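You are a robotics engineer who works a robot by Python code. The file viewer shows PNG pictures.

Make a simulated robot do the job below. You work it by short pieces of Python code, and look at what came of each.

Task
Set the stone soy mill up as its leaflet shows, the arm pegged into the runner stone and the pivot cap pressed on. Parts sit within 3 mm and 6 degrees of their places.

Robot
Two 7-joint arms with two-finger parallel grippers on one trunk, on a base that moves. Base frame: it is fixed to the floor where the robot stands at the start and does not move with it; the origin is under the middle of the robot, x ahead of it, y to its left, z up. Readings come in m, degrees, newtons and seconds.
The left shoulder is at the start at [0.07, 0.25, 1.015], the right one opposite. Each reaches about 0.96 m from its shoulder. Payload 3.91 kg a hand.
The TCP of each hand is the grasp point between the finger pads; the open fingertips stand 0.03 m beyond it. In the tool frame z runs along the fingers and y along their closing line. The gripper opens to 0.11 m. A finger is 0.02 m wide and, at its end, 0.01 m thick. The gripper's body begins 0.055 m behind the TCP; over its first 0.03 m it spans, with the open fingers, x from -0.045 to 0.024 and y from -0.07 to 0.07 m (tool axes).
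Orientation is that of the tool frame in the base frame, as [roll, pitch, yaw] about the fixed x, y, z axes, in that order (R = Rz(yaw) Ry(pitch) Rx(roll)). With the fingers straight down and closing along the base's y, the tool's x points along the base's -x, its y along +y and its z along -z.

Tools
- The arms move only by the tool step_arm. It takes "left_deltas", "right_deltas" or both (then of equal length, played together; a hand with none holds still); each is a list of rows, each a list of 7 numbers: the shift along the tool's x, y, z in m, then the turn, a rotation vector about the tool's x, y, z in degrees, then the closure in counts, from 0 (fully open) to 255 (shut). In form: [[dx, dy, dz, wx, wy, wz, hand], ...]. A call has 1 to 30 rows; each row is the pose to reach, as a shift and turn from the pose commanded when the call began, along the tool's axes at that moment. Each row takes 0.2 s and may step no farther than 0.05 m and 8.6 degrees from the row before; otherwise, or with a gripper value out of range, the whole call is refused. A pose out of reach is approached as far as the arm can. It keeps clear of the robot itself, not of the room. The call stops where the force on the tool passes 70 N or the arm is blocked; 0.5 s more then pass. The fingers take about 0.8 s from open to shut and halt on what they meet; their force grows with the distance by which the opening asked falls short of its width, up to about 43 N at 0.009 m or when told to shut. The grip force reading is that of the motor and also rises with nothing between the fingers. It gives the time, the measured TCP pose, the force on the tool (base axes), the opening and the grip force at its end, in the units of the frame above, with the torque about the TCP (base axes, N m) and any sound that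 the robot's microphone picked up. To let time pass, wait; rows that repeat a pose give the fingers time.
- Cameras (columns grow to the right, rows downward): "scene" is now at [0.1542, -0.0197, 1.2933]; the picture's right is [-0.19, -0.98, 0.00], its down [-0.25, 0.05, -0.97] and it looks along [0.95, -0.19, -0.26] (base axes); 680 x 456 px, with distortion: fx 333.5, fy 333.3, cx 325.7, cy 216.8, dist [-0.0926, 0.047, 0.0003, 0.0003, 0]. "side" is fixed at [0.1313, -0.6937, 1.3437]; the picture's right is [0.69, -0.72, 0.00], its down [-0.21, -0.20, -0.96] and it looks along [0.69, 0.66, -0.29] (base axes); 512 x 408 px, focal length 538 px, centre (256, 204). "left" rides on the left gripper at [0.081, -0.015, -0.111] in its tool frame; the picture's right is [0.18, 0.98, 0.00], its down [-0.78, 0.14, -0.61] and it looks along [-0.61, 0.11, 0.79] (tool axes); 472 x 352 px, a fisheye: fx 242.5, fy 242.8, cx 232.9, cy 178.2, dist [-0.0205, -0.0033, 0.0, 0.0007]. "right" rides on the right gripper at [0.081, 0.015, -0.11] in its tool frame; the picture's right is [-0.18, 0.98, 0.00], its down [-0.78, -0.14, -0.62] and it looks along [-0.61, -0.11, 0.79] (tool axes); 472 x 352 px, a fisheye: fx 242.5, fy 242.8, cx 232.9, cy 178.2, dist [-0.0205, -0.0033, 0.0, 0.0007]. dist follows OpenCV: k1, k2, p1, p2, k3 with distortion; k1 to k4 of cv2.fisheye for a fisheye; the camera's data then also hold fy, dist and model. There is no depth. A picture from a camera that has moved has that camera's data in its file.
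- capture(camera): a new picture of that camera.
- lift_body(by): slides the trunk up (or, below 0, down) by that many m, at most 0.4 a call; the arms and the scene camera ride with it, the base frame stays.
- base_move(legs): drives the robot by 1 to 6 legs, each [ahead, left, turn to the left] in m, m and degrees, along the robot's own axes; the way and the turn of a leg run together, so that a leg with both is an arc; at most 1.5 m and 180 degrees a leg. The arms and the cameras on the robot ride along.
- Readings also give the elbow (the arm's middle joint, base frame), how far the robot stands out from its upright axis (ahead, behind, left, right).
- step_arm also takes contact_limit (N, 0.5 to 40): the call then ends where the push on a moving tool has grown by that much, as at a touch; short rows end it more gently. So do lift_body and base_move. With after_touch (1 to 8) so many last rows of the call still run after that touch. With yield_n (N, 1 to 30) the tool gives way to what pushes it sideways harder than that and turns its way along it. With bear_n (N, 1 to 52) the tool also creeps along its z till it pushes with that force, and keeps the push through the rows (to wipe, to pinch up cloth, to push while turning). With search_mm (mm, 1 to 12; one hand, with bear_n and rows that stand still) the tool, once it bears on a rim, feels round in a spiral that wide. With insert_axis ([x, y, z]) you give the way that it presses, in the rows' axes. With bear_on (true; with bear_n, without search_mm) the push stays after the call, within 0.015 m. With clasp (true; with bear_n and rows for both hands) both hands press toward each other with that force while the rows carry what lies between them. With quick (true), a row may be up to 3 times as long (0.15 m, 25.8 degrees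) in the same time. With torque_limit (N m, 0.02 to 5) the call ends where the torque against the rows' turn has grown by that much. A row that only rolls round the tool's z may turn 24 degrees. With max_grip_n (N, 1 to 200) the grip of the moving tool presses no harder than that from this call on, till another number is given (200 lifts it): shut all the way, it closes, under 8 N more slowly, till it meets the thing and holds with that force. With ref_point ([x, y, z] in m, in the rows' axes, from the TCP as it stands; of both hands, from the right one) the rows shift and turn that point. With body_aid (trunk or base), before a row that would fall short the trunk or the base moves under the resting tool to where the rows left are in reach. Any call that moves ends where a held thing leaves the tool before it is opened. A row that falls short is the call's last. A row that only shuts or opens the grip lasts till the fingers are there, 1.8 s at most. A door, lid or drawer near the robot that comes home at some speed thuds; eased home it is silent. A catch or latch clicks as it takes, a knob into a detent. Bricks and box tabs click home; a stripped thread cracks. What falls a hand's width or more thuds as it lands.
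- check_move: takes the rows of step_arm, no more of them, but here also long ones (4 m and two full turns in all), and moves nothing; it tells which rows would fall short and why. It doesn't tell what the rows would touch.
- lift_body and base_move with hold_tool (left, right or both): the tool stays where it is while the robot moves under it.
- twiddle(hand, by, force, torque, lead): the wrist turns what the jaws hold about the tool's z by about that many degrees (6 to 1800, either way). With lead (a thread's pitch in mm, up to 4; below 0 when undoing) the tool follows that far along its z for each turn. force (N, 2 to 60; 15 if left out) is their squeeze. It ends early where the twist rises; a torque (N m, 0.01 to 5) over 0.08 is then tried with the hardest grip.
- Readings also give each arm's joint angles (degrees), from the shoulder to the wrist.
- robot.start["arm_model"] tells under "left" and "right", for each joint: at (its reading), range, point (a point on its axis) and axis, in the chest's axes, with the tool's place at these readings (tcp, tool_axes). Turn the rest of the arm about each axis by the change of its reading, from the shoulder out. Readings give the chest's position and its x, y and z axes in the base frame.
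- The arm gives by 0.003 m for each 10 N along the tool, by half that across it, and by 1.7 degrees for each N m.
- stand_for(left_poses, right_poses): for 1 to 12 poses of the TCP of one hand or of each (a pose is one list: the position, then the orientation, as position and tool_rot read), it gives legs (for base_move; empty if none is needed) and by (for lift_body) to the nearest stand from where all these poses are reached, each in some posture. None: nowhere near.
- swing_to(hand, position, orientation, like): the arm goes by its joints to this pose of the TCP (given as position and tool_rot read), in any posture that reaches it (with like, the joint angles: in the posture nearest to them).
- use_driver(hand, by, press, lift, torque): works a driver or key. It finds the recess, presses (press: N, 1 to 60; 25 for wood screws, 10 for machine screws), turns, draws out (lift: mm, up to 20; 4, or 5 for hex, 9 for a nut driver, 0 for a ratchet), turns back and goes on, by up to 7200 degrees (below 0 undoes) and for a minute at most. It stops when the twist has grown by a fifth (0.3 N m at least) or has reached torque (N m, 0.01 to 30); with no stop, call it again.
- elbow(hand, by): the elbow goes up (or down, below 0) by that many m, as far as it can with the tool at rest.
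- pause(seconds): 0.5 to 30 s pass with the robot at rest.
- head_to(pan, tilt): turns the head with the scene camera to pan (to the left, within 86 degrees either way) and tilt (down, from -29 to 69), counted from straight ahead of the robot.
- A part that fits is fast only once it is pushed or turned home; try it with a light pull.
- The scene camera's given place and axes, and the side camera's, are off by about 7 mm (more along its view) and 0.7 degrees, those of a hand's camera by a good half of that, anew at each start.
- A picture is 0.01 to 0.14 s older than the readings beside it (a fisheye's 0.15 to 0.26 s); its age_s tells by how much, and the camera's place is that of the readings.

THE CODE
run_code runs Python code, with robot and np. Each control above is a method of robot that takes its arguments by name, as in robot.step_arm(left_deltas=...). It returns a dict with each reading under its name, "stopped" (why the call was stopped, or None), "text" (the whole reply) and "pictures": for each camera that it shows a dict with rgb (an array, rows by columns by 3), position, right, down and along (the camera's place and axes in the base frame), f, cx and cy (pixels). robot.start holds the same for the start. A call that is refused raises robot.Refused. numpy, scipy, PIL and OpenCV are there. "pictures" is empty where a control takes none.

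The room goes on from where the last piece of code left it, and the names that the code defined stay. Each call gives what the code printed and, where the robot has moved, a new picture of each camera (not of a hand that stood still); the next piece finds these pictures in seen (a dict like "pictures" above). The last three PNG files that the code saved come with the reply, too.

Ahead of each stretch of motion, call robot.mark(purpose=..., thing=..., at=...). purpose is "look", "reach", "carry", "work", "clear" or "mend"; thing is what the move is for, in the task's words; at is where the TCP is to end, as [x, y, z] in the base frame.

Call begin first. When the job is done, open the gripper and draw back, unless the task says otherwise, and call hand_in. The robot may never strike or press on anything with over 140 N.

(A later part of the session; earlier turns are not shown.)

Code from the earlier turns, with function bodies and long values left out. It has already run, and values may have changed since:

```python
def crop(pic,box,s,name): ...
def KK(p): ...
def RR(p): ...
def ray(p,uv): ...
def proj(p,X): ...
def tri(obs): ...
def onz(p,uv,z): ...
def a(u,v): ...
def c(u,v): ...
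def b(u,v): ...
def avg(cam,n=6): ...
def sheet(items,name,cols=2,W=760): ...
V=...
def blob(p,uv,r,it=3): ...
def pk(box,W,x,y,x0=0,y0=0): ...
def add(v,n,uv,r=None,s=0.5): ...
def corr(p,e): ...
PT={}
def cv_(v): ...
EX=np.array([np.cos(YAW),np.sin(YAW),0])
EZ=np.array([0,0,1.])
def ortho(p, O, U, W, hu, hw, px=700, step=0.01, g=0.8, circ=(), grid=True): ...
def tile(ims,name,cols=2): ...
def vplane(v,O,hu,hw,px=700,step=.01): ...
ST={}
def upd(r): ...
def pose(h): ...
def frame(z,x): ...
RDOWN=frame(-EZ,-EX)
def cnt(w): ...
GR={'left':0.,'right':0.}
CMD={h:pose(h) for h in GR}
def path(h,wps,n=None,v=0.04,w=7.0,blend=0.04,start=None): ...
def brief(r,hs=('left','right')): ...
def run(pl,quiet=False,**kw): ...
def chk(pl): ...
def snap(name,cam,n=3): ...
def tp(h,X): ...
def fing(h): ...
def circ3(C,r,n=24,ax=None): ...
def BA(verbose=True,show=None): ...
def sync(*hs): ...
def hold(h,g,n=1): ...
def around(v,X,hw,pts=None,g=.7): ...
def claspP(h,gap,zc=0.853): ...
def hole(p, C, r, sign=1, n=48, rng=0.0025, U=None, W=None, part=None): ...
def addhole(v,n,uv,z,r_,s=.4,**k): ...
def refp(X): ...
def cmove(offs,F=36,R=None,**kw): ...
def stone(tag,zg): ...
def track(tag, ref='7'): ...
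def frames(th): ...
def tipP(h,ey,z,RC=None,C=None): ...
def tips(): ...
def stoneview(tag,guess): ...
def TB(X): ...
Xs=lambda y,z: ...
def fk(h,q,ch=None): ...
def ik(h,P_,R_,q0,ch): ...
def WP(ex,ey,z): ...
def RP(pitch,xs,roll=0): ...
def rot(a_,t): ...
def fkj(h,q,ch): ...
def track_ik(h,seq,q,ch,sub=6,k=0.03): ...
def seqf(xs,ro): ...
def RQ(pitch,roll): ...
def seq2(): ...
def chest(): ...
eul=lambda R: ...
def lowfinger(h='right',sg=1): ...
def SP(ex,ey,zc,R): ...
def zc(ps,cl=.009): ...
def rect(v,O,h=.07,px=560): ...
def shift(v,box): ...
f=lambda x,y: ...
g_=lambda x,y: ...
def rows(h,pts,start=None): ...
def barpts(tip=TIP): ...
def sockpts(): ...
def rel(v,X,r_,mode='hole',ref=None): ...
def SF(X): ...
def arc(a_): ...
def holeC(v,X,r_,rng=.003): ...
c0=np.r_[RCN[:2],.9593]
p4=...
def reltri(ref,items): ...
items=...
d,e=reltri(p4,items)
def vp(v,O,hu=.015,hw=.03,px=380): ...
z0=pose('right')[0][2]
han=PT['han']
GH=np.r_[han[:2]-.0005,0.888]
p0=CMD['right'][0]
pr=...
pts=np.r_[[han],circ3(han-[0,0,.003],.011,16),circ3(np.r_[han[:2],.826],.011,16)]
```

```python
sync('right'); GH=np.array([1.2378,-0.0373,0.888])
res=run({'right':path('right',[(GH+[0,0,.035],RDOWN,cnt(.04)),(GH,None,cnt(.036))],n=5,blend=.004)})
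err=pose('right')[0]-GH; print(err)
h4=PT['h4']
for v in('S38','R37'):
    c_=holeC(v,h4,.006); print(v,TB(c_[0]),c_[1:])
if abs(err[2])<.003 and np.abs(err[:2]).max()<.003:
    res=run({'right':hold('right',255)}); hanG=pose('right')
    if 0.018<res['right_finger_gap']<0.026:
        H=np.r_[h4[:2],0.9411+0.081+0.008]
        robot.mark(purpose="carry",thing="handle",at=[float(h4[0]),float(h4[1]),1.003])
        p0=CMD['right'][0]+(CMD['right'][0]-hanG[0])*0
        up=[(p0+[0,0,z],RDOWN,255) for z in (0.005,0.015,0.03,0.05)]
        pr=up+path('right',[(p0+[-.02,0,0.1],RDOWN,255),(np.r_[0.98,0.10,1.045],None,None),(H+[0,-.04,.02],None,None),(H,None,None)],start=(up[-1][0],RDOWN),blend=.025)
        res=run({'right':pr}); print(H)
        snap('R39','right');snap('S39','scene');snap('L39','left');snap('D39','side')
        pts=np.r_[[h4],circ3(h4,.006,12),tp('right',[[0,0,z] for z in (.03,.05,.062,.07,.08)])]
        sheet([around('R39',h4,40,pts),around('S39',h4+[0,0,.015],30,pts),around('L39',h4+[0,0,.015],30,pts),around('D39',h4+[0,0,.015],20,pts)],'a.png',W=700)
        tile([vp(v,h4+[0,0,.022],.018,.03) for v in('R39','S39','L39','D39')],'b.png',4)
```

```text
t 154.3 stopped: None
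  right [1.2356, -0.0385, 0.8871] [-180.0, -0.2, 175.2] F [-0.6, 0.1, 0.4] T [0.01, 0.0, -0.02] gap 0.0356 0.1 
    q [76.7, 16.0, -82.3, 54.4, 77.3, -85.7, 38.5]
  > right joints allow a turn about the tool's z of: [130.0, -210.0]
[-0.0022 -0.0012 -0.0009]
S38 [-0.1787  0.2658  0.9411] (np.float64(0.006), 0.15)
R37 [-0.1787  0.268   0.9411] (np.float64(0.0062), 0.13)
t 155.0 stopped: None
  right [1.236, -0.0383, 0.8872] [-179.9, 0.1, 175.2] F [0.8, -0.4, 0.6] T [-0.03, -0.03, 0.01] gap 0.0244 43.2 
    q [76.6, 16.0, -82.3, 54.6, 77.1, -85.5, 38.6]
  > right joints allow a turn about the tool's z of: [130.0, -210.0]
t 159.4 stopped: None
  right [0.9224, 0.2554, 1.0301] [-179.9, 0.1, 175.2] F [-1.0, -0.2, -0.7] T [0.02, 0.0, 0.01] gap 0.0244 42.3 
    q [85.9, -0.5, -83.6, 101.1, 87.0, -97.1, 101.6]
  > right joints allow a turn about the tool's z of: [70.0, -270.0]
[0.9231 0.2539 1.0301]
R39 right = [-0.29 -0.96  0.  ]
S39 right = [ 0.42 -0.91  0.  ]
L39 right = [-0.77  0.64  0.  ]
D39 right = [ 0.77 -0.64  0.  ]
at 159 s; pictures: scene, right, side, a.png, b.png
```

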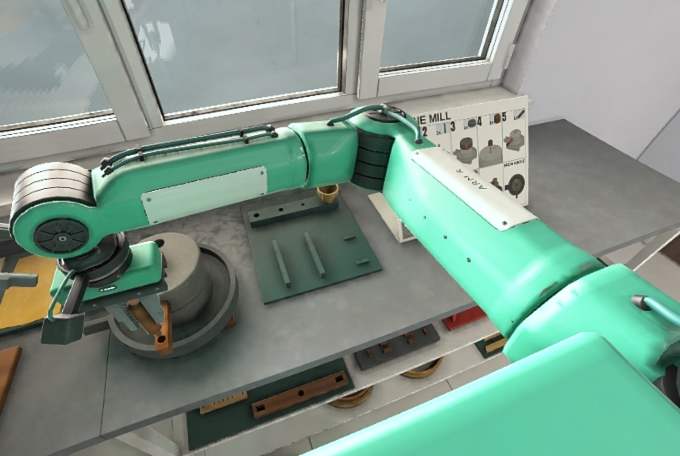

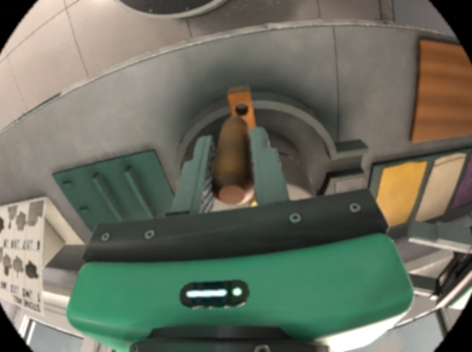

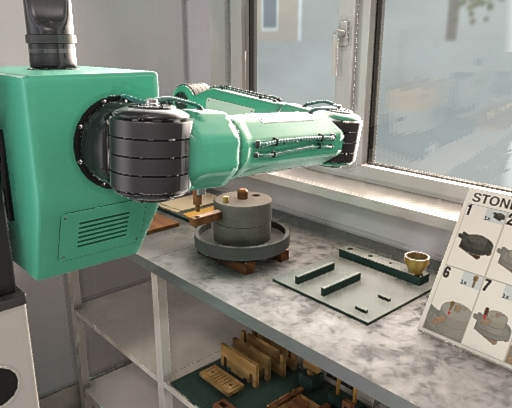

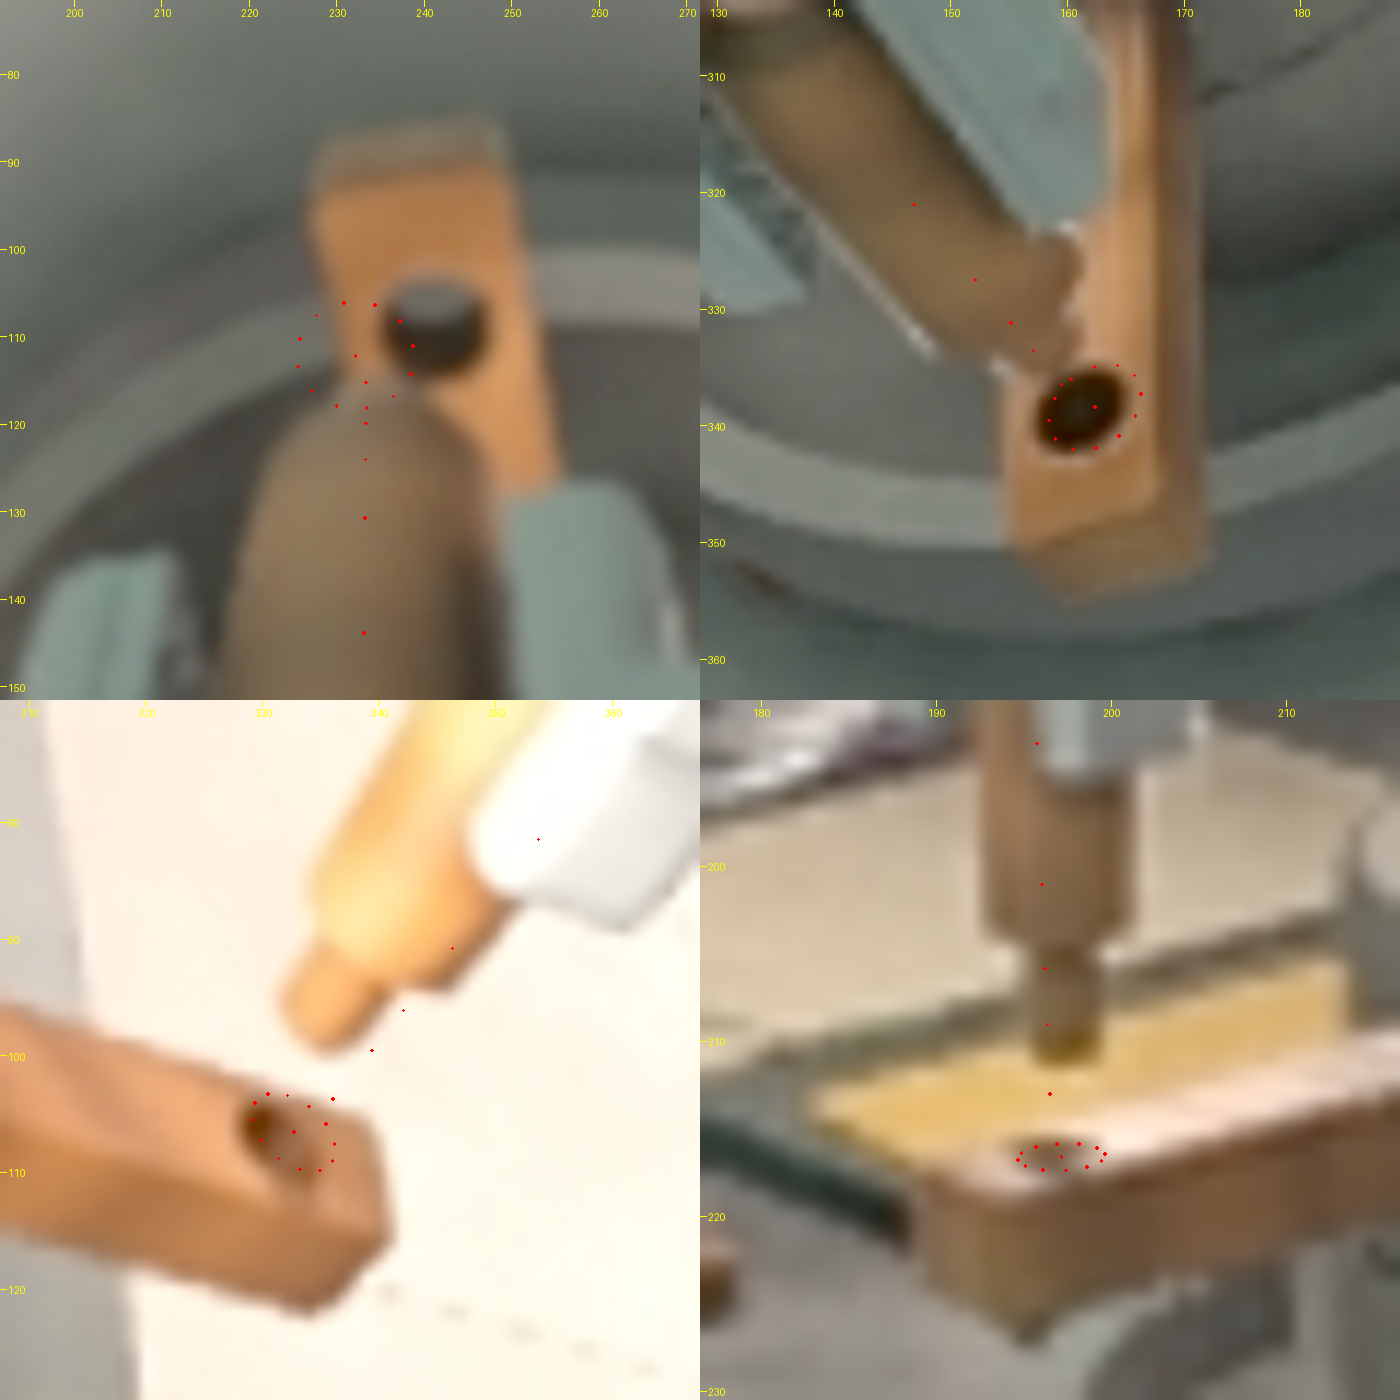

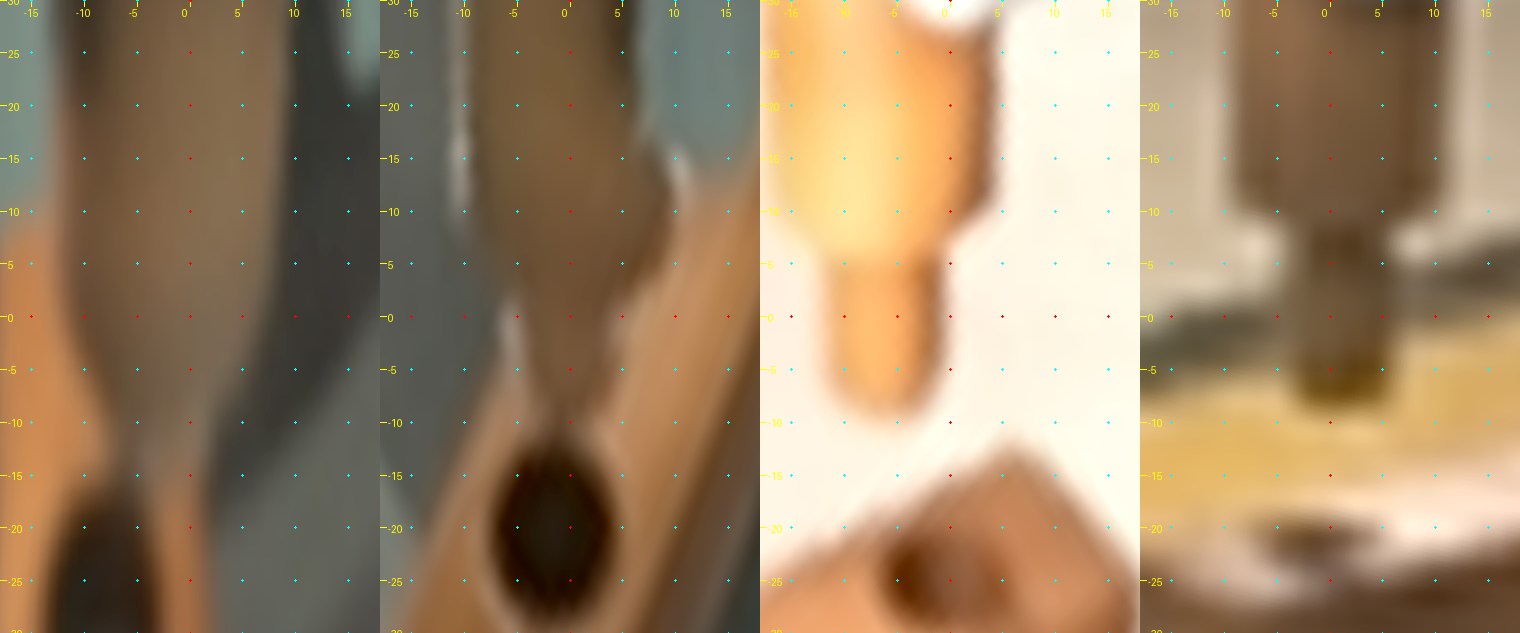

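```python
print([(v,V[v][0]['age_s']) for v in('R39','S39','L39','D39')])
res=upd(robot.pause(seconds=0.5)); brief(res,['right'])
snap('R40','right');snap('S40','scene');snap('L40','left');snap('D40','side')
tile([vp(v,h4+[0,0,.015],.018,.03) for v in('R40','S40','L40','D40')],'b.png',4)
```

```text
[('R39', 0.231), ('S39', 0.053), ('L39', 0.245), ('D39', 0.117)]
t 159.9 stopped: None
  right [0.9229, 0.2555, 1.0308] [-180.0, 0.1, 175.2] F [-0.2, 0.5, -0.3] T [-0.03, 0.01, 0.01] gap 0.0244 43.2 
    q [85.9, -0.5, -83.6, 101.2, 87.0, -97.1, 101.6]
R40 right = [-0.29 -0.96  0.  ]
S40 right = [ 0.42 -0.91  0.  ]
L40 right = [-0.77  0.64  0.  ]
D40 right = [ 0.77 -0.64  0.  ]
at 160 s; pictures: scene, side, b.png
```

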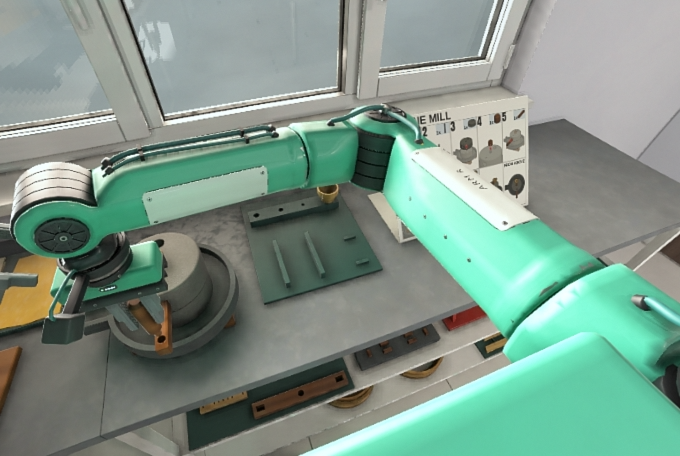

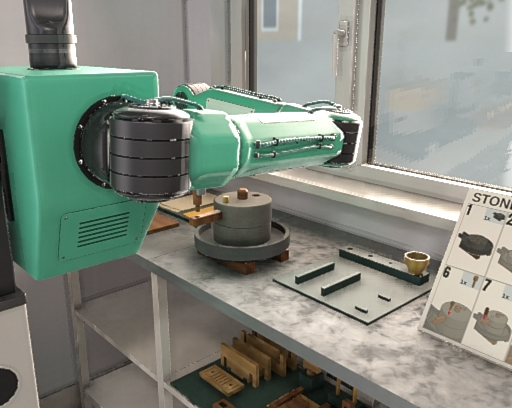

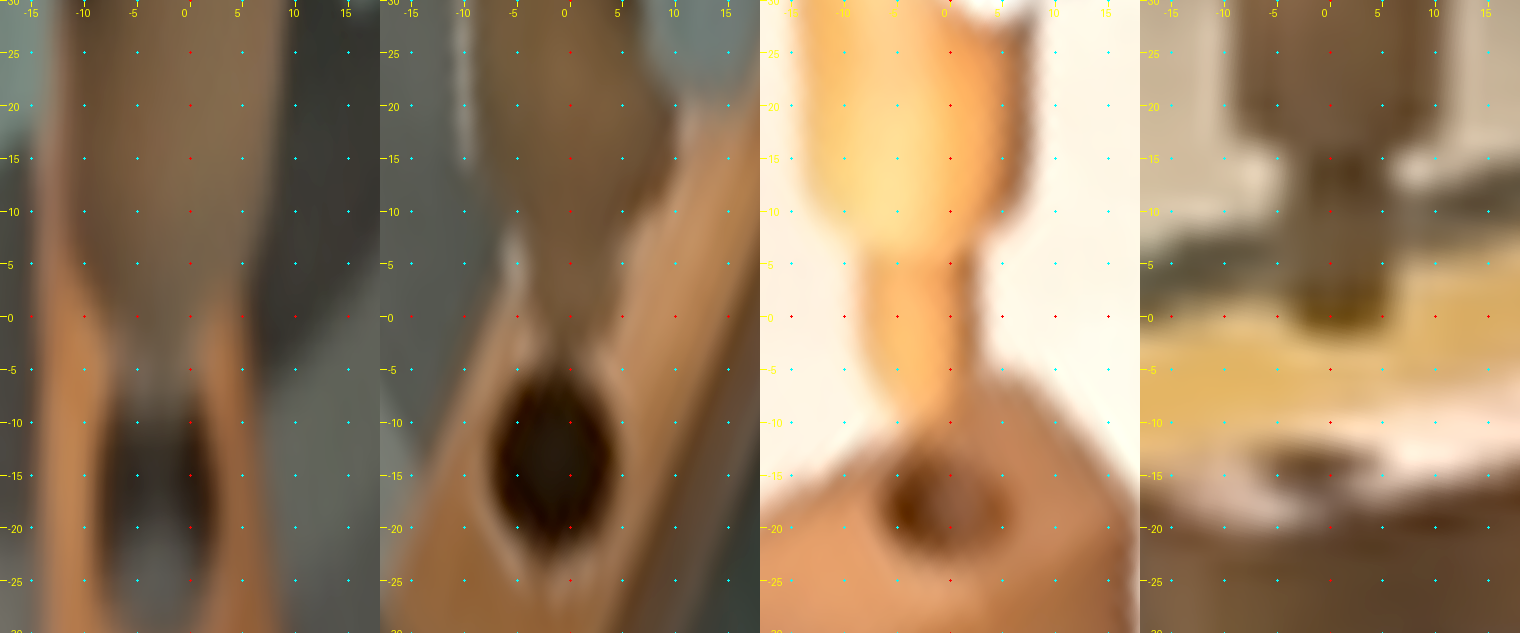

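```python
p0=CMD['right'][0]+[-.0022,.0009,0]; z0=pose('right')[0][2]
res=run({'right':[(p0-[0,0,z],RDOWN,255) for z in np.r_[.002,.005,np.arange(.008,.0401,.004)]]},contact_limit=7)
print('travel',z0-pose('right')[0][2])
snap('R41','right');snap('S41','scene');snap('L41','left');snap('D41','side')
tile([vp(v,h4+[0,0,.005],.025,.03) for v in('S41','L41','D41')],'b.png',4)
```

```text
t 162.6 stopped: stopped in row 11 (right hand): the force on the tool changed by as much as was asked; the commanded pose now lies on the row's line, as far along as the tool got
  right [0.9202, 0.2554, 0.9996] [-179.9, -0.2, 175.3] F [-0.7, 0.5, 1.0] T [-0.03, 0.1, 0.02] gap 0.0244 42.9 
    q [83.3, -0.3, -86.0, 101.3, 84.2, -95.2, 101.4]
  > right joints allow a turn about the tool's z of: [70.0, -270.0]
  > stopped in row 11 (right hand): the force on the tool changed by as much as was asked; the commanded pose now lies on the row's line, as far along as the tool got
travel 0.031199999999999894
S41 right = [ 0.42 -0.91  0.  ]
L41 right = [-0.77  0.64  0.  ]
D41 right = [ 0.77 -0.64  0.  ]
at 163 s; pictures: scene, right, side, b.png
```

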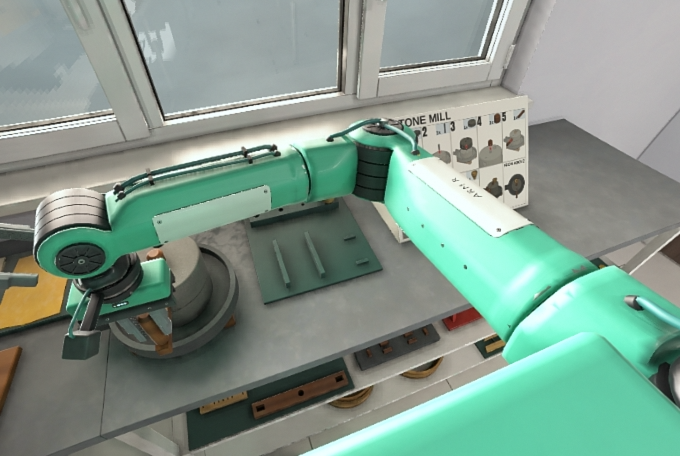

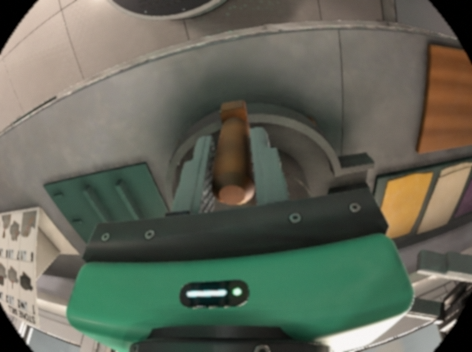

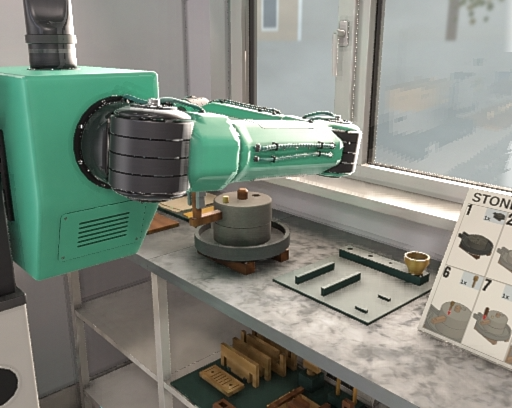

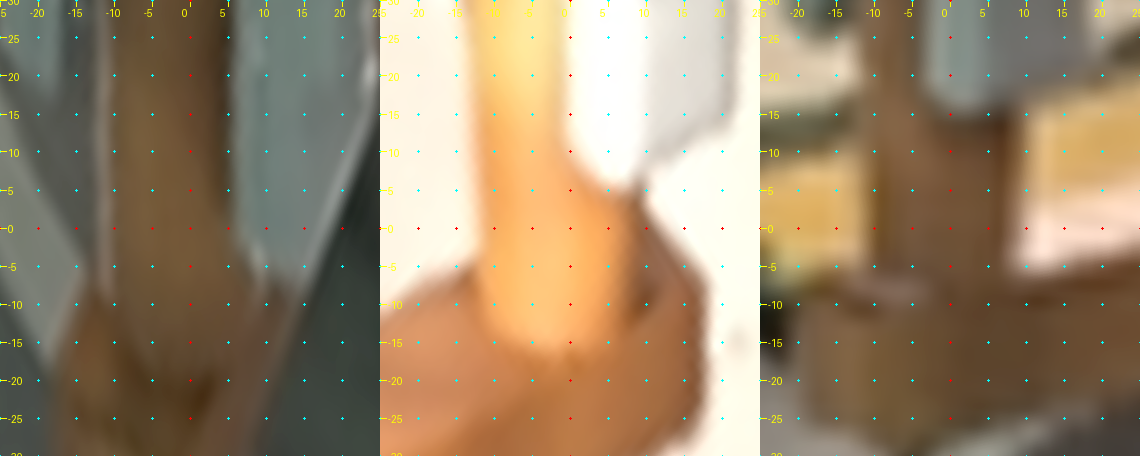

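```python
robot.mark(purpose="work",thing="handle",at=pose('right')[0].tolist())
res=run({'right':hold('right',255,3)},bear_n=13)
p0=pose('right')[0]; CMD['right']=(p0-[0,0,.006],RDOWN)
robot.mark(purpose="clear",thing="handle",at=(p0+[0,0,.07]).tolist())
res=run({'right':[(p0-[0,0,.001],RDOWN,255),(p0,RDOWN,cnt(.038)),(p0+[0,0,.002],RDOWN,cnt(.048)),(p0+[0,0,.015],RDOWN,cnt(.052)),(p0+[0,0,.045],RDOWN,cnt(.056)),(p0+[0,0,.07],RDOWN,cnt(.06))]})
sync('right')
fun=PT['fun']; GF=np.r_[fun[:2],0.883]
robot.mark(purpose="reach",thing="funnel",at=GF.tolist())
p0=CMD['right'][0]
pr=path('right',[(p0+[.03,-.09,.005],RDOWN,cnt(.066)),(GF+[-.025,.03,.13],None,cnt(.076)),(GF+[0,0,.085],None,None),(GF+[0,0,.04],None,None)],blend=.025)
pr+=[pr[-1]]
o=track_ik('right',[(p,R) for p,R,g in pr]+[(GF,RDOWN)],ST['right_joint angles'],chest(),sub=1,k=0); print('elbow',o[-1][2])
res=run({'right':pr}); print(GF,res['right_elbow'])
snap('R42','right');snap('S42','scene');snap('L42','left');snap('D42','side')
pts=np.r_[[fun],circ3(fun,.028,36)]
sheet([around('R42',fun,50,pts),around('S42',fun,30,pts),(V['S42'][0],(340,90,480,230),None,.8),around('D42',c0-.06*EX,45)],'a.png',W=700)
```

```text
t 163.4 stopped: None
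  right [0.9203, 0.255, 0.9982] [-179.9, 0.1, 175.2] F [-2.8, 0.0, 12.3] T [-0.09, 0.07, 0.01] gap 0.0244 43.3 
    q [83.2, -0.4, -86.1, 101.2, 83.9, -95.2, 101.5]
  > right joints allow a turn about the tool's z of: [70.0, -270.0]
t 165.8 stopped: None
  right [0.9223, 0.2543, 1.0685] [179.9, -0.1, 175.3] F [0.0, -0.8, -0.3] T [-0.01, -0.01, 0.0] gap 0.0604 0.1 
    q [88.1, -1.0, -79.9, 100.7, 89.8, -100.1, 101.9]
  > right joints allow a turn about the tool's z of: [70.0, -270.0]
elbow [ 0.8819 -0.2992  1.1186]
t 169.8 stopped: None
  right [1.2271, -0.1658, 0.9253] [-179.8, 0.2, 175.4] F [0.4, -0.4, 0.1] T [-0.02, 0.02, 0.04] gap 0.0763 0.0 
    q [80.6, 29.3, -85.5, 60.2, 82.6, -85.4, 31.1]
  > right joints allow a turn about the tool's z of: [140.0, -200.0]
[ 1.227  -0.1662  0.883 ] [0.8801, -0.3125, 1.1461]
at 170 s; pictures: scene, right, side, a.png
```

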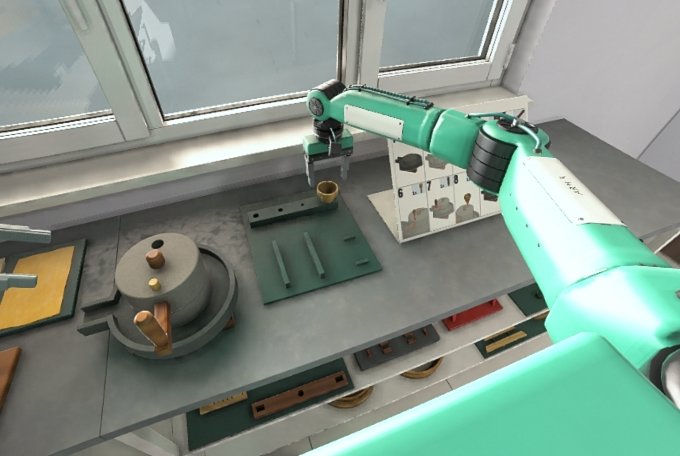

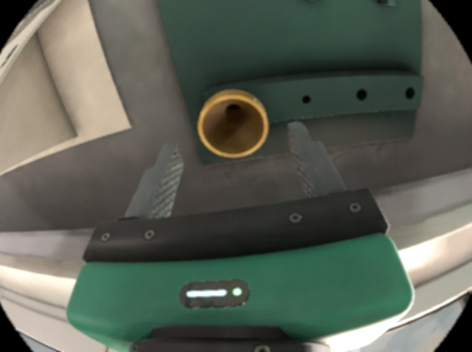

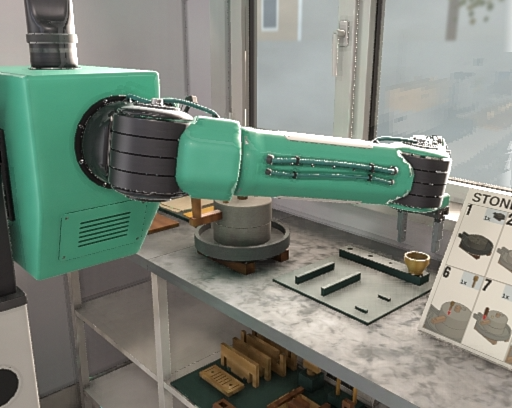

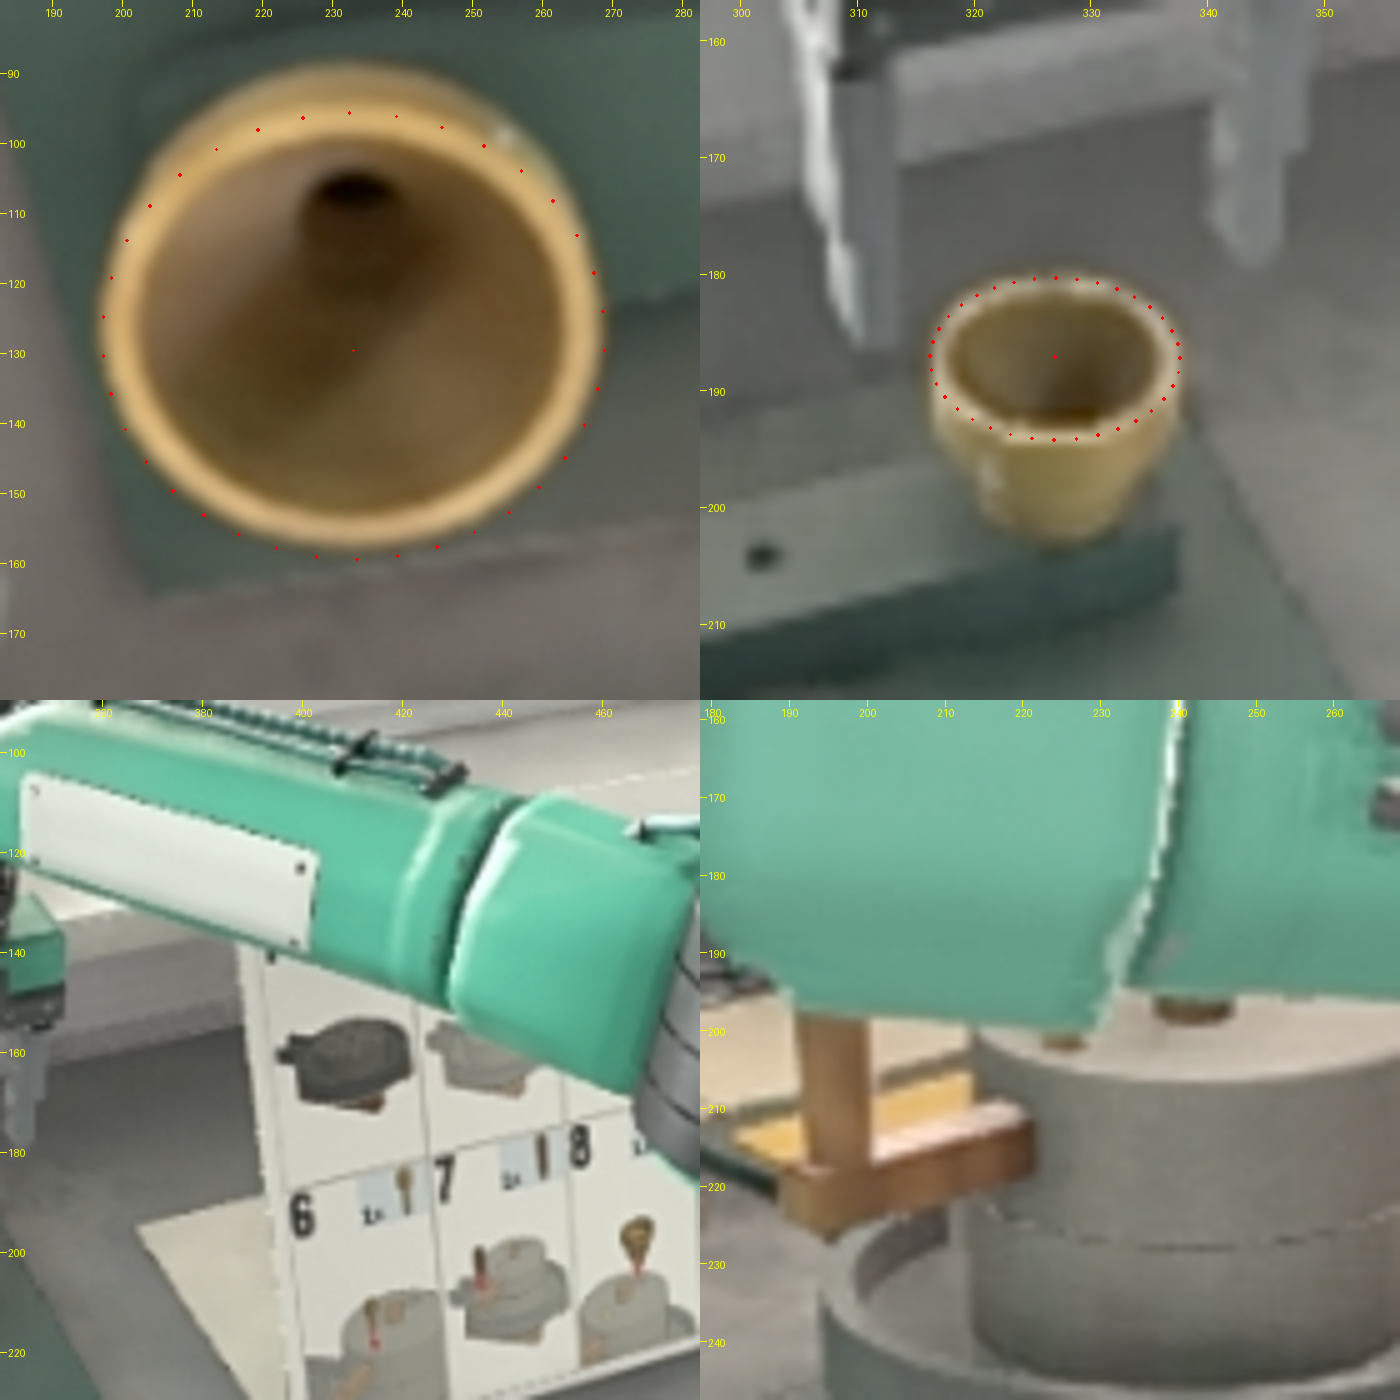

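```python
GF=np.array([1.2262,-0.1662,0.883]); dlt=GF-pose('right')[0]; G2=CMD['right'][0]+dlt
res=run({'right':path('right',[(G2+[0,0,.02],RDOWN,cnt(.074)),(G2,None,cnt(.072))],n=4,blend=.004)})
err=pose('right')[0]-GF; print(err)
f4=holeC('S42',PT['f4'],.0115); f4l=holeC('L42',PT['f4'],.0115); print(TB(f4[0]),f4[1:],TB(f4l[0]),f4l[1:]); f4=(f4[0]+f4l[0])/2
if abs(err[2])<.003 and np.abs(err[:2]).max()<.003:
    res=run({'right':hold('right',255)},max_grip_n=25); funG=pose('right')
    if 0.05<res['right_finger_gap']<0.06:
        H=np.r_[f4[:2],0.9594+0.076+0.009]
        robot.mark(purpose="carry",thing="funnel",at=[float(f4[0]),float(f4[1]),1.016])
        p0=CMD['right'][0]
        up=[(p0+[0,0,z],RDOWN,255) for z in (0.005,0.015,0.03,0.05)]
        pr=up+path('right',[(p0+[-.005,.01,0.11],RDOWN,255),(np.r_[1.17,0.02,1.06],None,None),(H+[.01,-.04,.02],None,None),(H,None,None)],start=(up[-1][0],RDOWN),blend=.025)
        pr+=[pr[-1]]*2
        res=run({'right':pr}); print(H)
        snap('R43','right');snap('S43','scene');snap('L43','left');snap('D43','side')
        pts=np.r_[[f4],circ3(f4,.0115,16),tp('right',[[0,0,z] for z in (.014,.05,.06,.07,.075)])]
        sheet([around('R43',f4+[0,0,.03],55,pts),around('S43',f4+[0,0,.025],35,pts),around('L43',f4+[0,0,.025],40,pts),around('D43',f4+[0,0,.025],25,pts)],'a.png',W=700)
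        tile([vp(v,f4+[0,0,.025],.035,.05) for v in('R43','S43','L43','D43')],'b.png',4)
```

```text
t 171.0 stopped: None
  right [1.2254, -0.166, 0.8816] [-179.7, 0.1, 175.4] F [0.6, -1.5, 0.2] T [0.0, -0.04, -0.01] gap 0.0722 0.0 
    q [77.2, 28.3, -85.6, 58.0, 81.0, -82.4, 30.2]
  > right joints allow a turn about the tool's z of: [140.0, -200.0]
[-0.0008  0.0002 -0.0014]
[0.0097 0.2639 0.9594] (np.float64(0.0113), 0.2) [0.0105 0.2639 0.9594] (np.float64(0.0113), 0.18)
t 172.3 stopped: None
  right [1.225, -0.1662, 0.8818] [179.9, 0.1, 175.4] F [0.9, 2.1, -0.3] T [0.09, -0.07, 0.02] gap 0.0551 24.7 
    q [77.0, 28.6, -85.4, 58.3, 81.2, -82.2, 30.0]
  > right joints allow a turn about the tool's z of: [140.0, -200.0]
t 176.8 stopped: None
  right [1.1108, 0.239, 1.0446] [180.0, 0.2, 175.4] F [1.0, -0.3, 0.0] T [-0.02, -0.02, 0.02] gap 0.0549 24.4 
    q [87.0, -3.6, -80.1, 68.4, 83.2, -98.0, 71.5]
  > right joints allow a turn about the tool's z of: [100.0, -240.0]
[1.1115 0.2384 1.0444]
R43 right = [-0.25 -0.97  0.  ]
S43 right = [ 0.25 -0.97  0.  ]
L43 right = [-1.   -0.05  0.  ]
D43 right = [ 0.69 -0.72  0.  ]
at 177 s; pictures: scene, right, side, a.png, b.png
```

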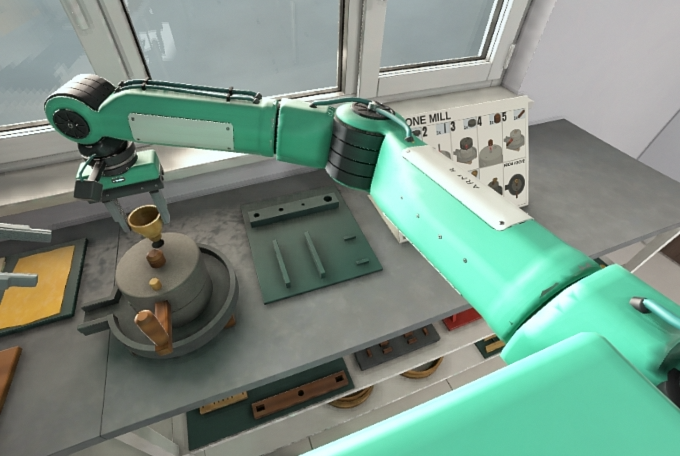

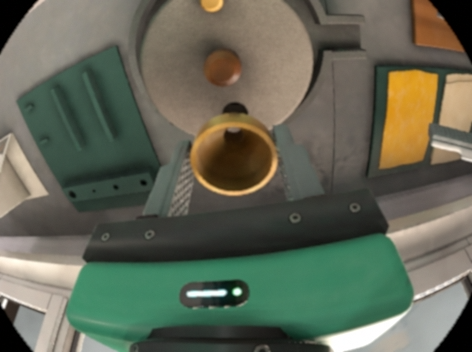

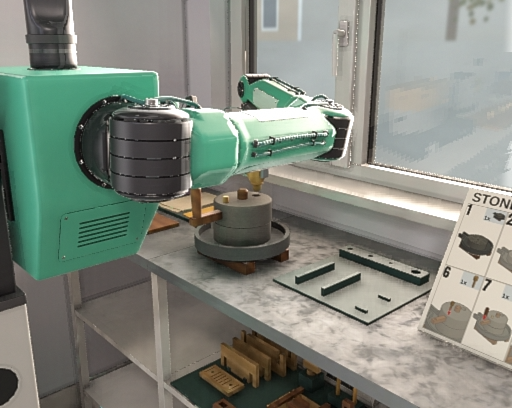

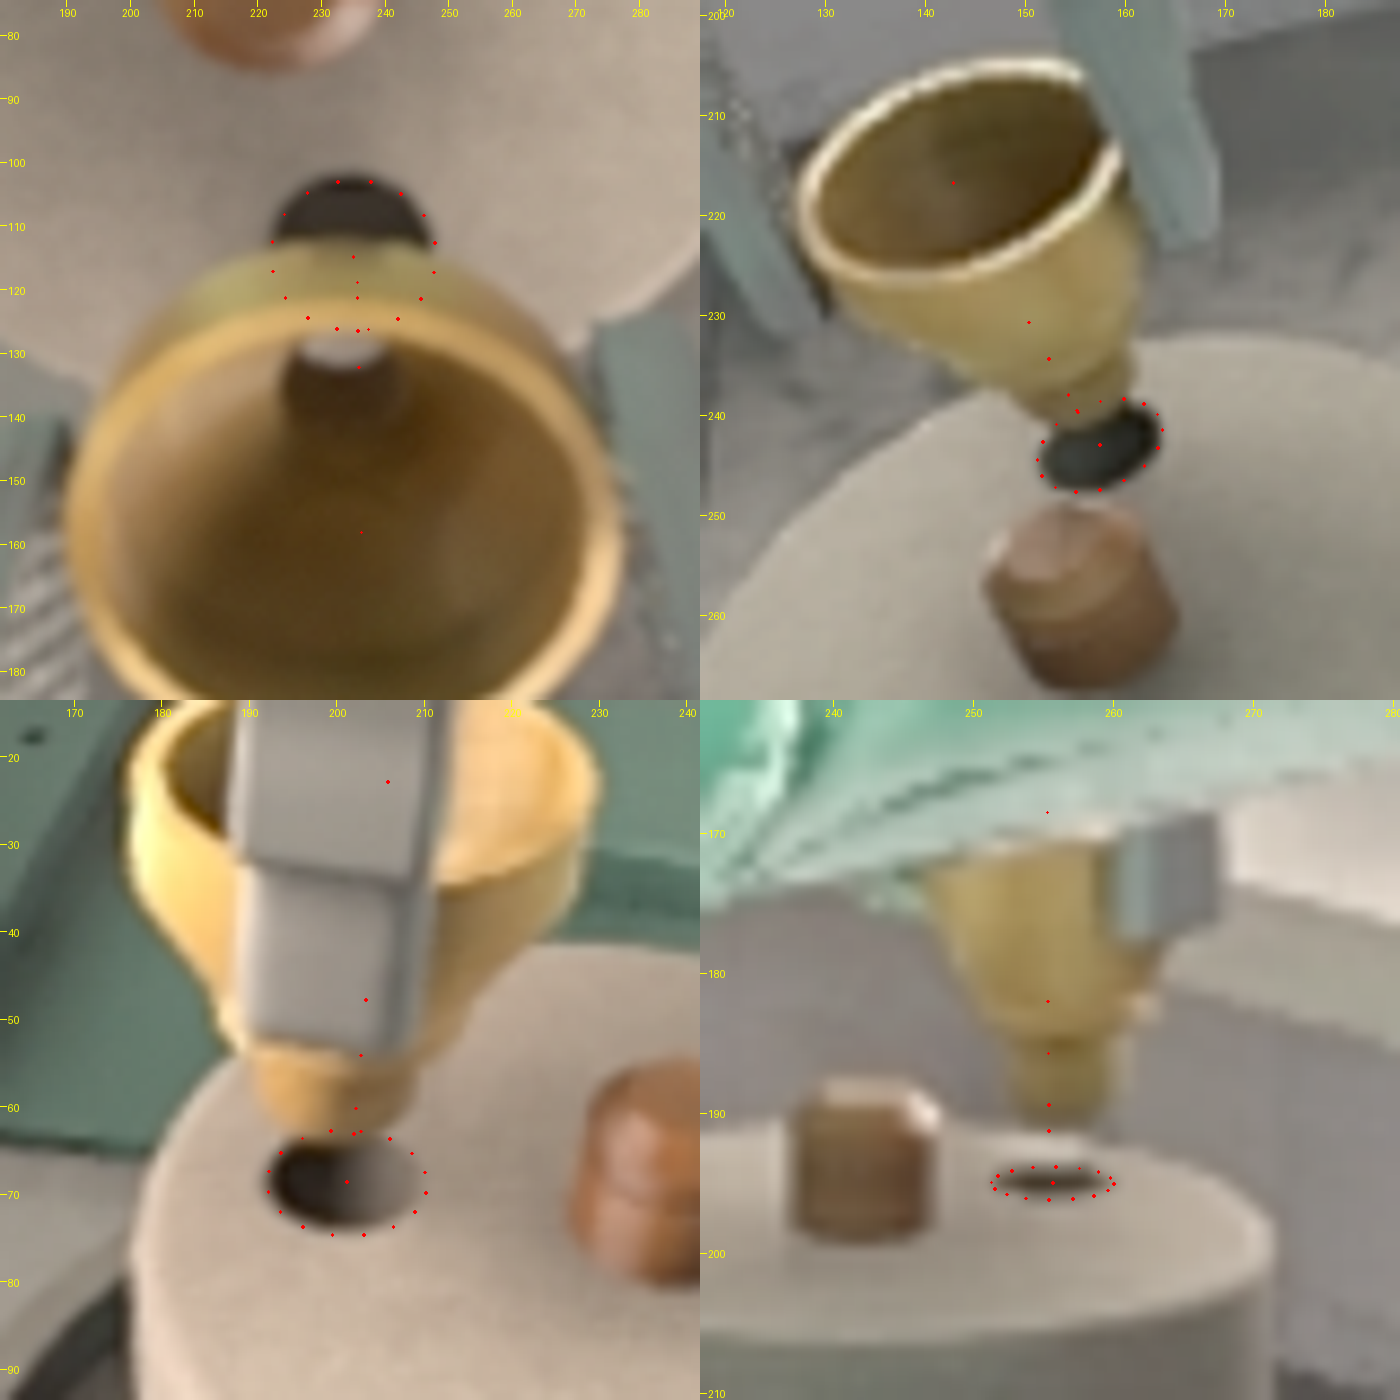

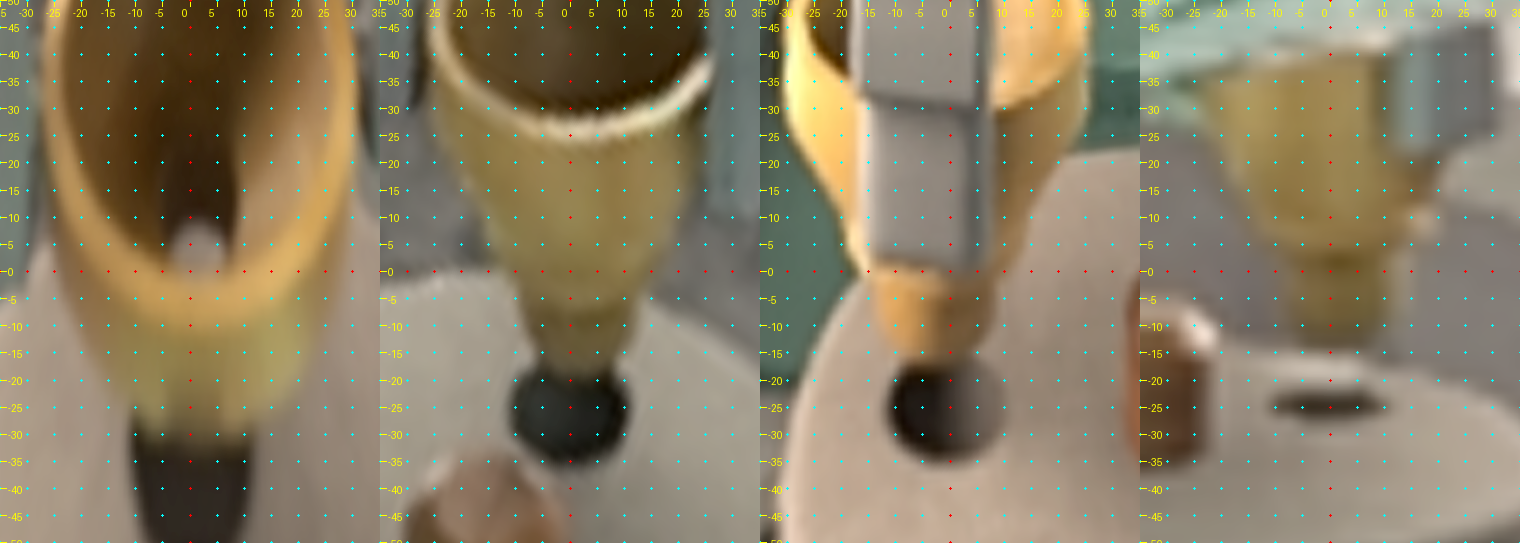

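```python
p0=CMD['right'][0]+[-.0014,.0016,0]; z0=pose('right')[0][2]
res=run({'right':[(p0-[0,0,z],RDOWN,255) for z in np.r_[.002,.005,np.arange(.008,.0401,.004)]]},contact_limit=7)
print('travel',z0-pose('right')[0][2])
snap('R44','right');snap('S44','scene');snap('L44','left');snap('D44','side')
tile([vp(v,f4+[0,0,.02],.04,.04,500) for v in('S44','L44','D44')],'b.png',4)
```

```text
t 179.7 stopped: stopped in row 11 (right hand): the force on the tool changed by as much as was asked; the commanded pose now lies on the row's line, as far along as the tool got
  right [1.1097, 0.24, 1.0112] [180.0, 0.2, 175.4] F [0.0, -0.9, 0.2] T [-0.06, -0.03, -0.02] gap 0.0549 24.2 
    q [84.3, -3.7, -81.3, 68.4, 81.0, -96.1, 71.4]
  > right joints allow a turn about the tool's z of: [100.0, -240.0]
  > stopped in row 11 (right hand): the force on the tool changed by as much as was asked; the commanded pose now lies on the row's line, as far along as the tool got
travel 0.033399999999999874
S44 right = [ 0.25 -0.97  0.  ]
L44 right = [-1.   -0.05  0.  ]
D44 right = [ 0.69 -0.72  0.  ]
at 180 s; pictures: scene, right, side, b.png
```

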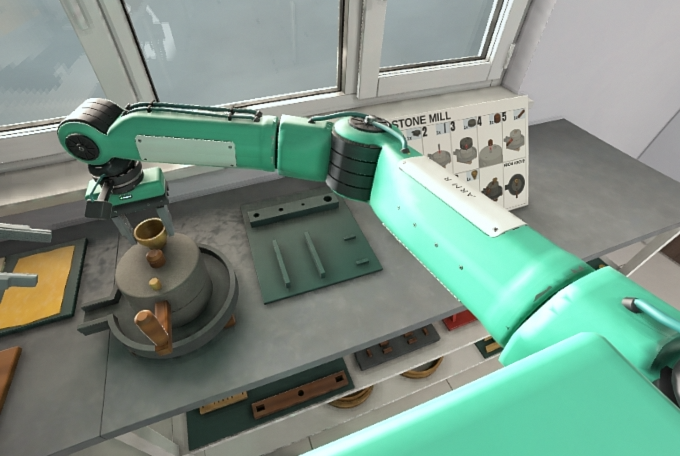

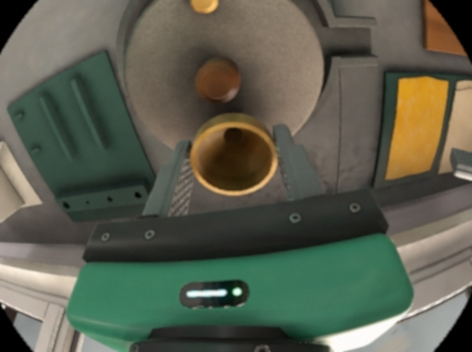

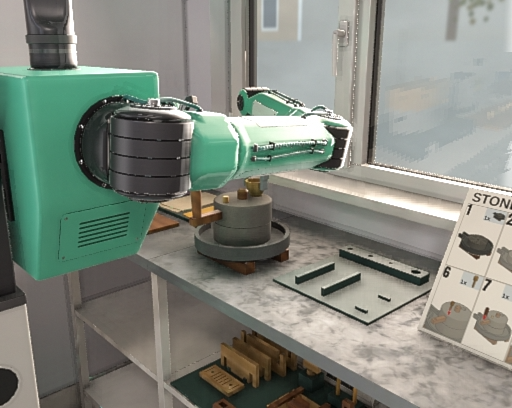

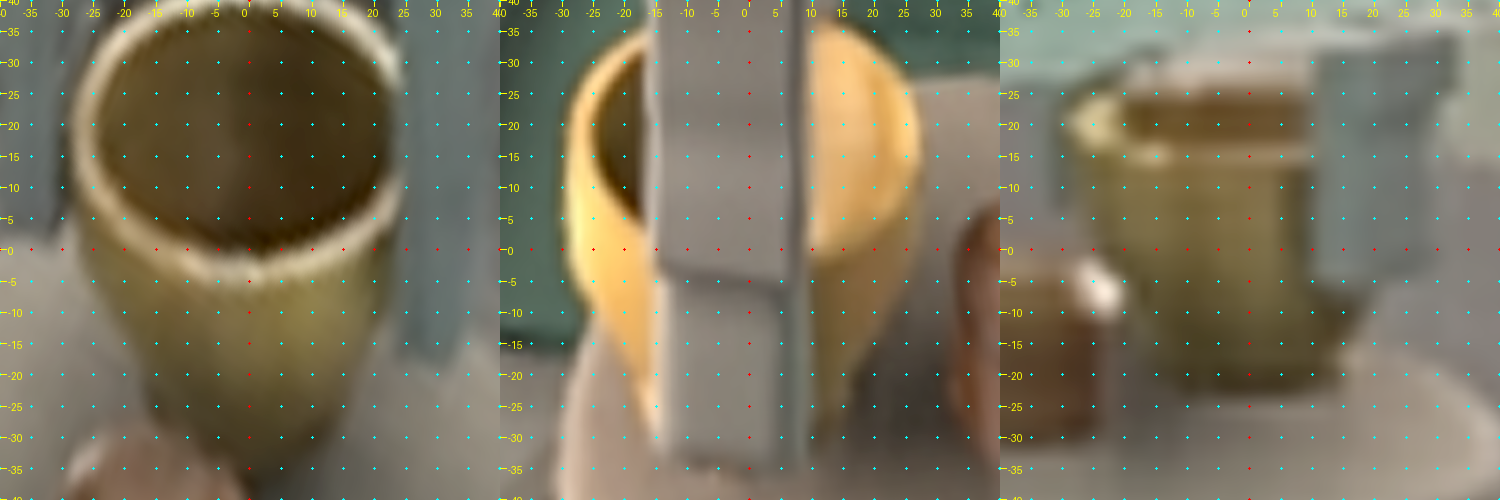

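```python
print(pose('right')); print(CMD['right']); print(GR)
print(pose('left')); print(CMD['left'])
```

```text
(array([1.1097, 0.24  , 1.0112]), array([[-0.9968,  0.0802,  0.0035],
       [ 0.0802,  0.9968, -0.0003],
       [-0.0035,  0.    , -1.    ]]))
(array([1.1097, 0.24  , 1.0112]), array([[-0.9968,  0.0802,  0.0035],
       [ 0.0802,  0.9968, -0.0003],
       [-0.0035,  0.    , -1.    ]]))
{'left': 69.54545454545455, 'right': 255}
(array([1.0787, 0.4147, 1.0513]), array([[-0.0401, -0.9968, -0.0695],
       [-0.4984,  0.0802, -0.8632],
       [ 0.866 ,  0.    , -0.5   ]]))
(array([1.0789, 0.4152, 1.0495]), array([[-0.0411, -0.997 , -0.0657],
       [-0.4998,  0.0774, -0.8627],
       [ 0.8652, -0.0026, -0.5015]]))
at 180 s; pictures: none, as the robot has not moved
```

```python
p0,R0=CMD['right']
endR=np.array([0.96,0.0,1.11])
robot.mark(purpose="clear",thing="funnel",at=endR.tolist())
r=run({'right':hold('right',cnt(0.078),1)})
print(r['text'][:900])
```

```text
t 180.3 stopped: None
  right [1.1101, 0.24, 1.0109] [-179.9, 0.2, 175.4] F [0.3, -0.8, 0.5] T [0.0, 0.03, 0.04] gap 0.0779 0.1 
    q [84.3, -3.7, -81.3, 68.3, 81.0, -96.1, 71.3]
  > right joints allow a turn about the tool's z of: [100.0, -240.0]
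time: 180.3
left_position: [1.0787, 0.4149, 1.0514]
left_tool_rot: [180.0, -60.0, -94.6]
left_force: [0.8, 0.7, -0.7]
left_mean force: [-0.26, 0.21, 0.21]
left_wrist_torque: [-0.02, -0.01, -0.02]
left_finger_gap: 0.0802
left_gripper_force: 0.0
left_joint angles: [72.6, 69.9, -76.1, 96.7, -38.5, 66.6, -78.0]
left_elbow: [0.7563, 0.7482, 1.1626]
right_position: [1.1101, 0.24, 1.0109]
right_tool_rot: [-179.9, 0.2, 175.4]
right_force: [0.3, -0.8, 0.5]
right_mean force: [0.11, -0.59, 0.16]
right_wrist_torque: [0.0, 0.03, 0.04]
right_finger_gap: 0.0779
right_gripper_force: 0.1
right_joint angles: [84.3, -3.7, -81.3, 68.3, 81.0, -96.1, 71.3]
right_elbow: [0.9396, -0.0915, 1.1647]
right joints allow a turn about the tool's z of: [100.0, -240.0]
trunk travel left (down, up): [-0.639, 0.301]
robot x, y, heading: [0.4932, 0.145, -4.5]
stands out: [0.658, 0.29, 0.695, 0.311]
chest position: [0.4967,
at 180 s; pictures: scene, right, side
```

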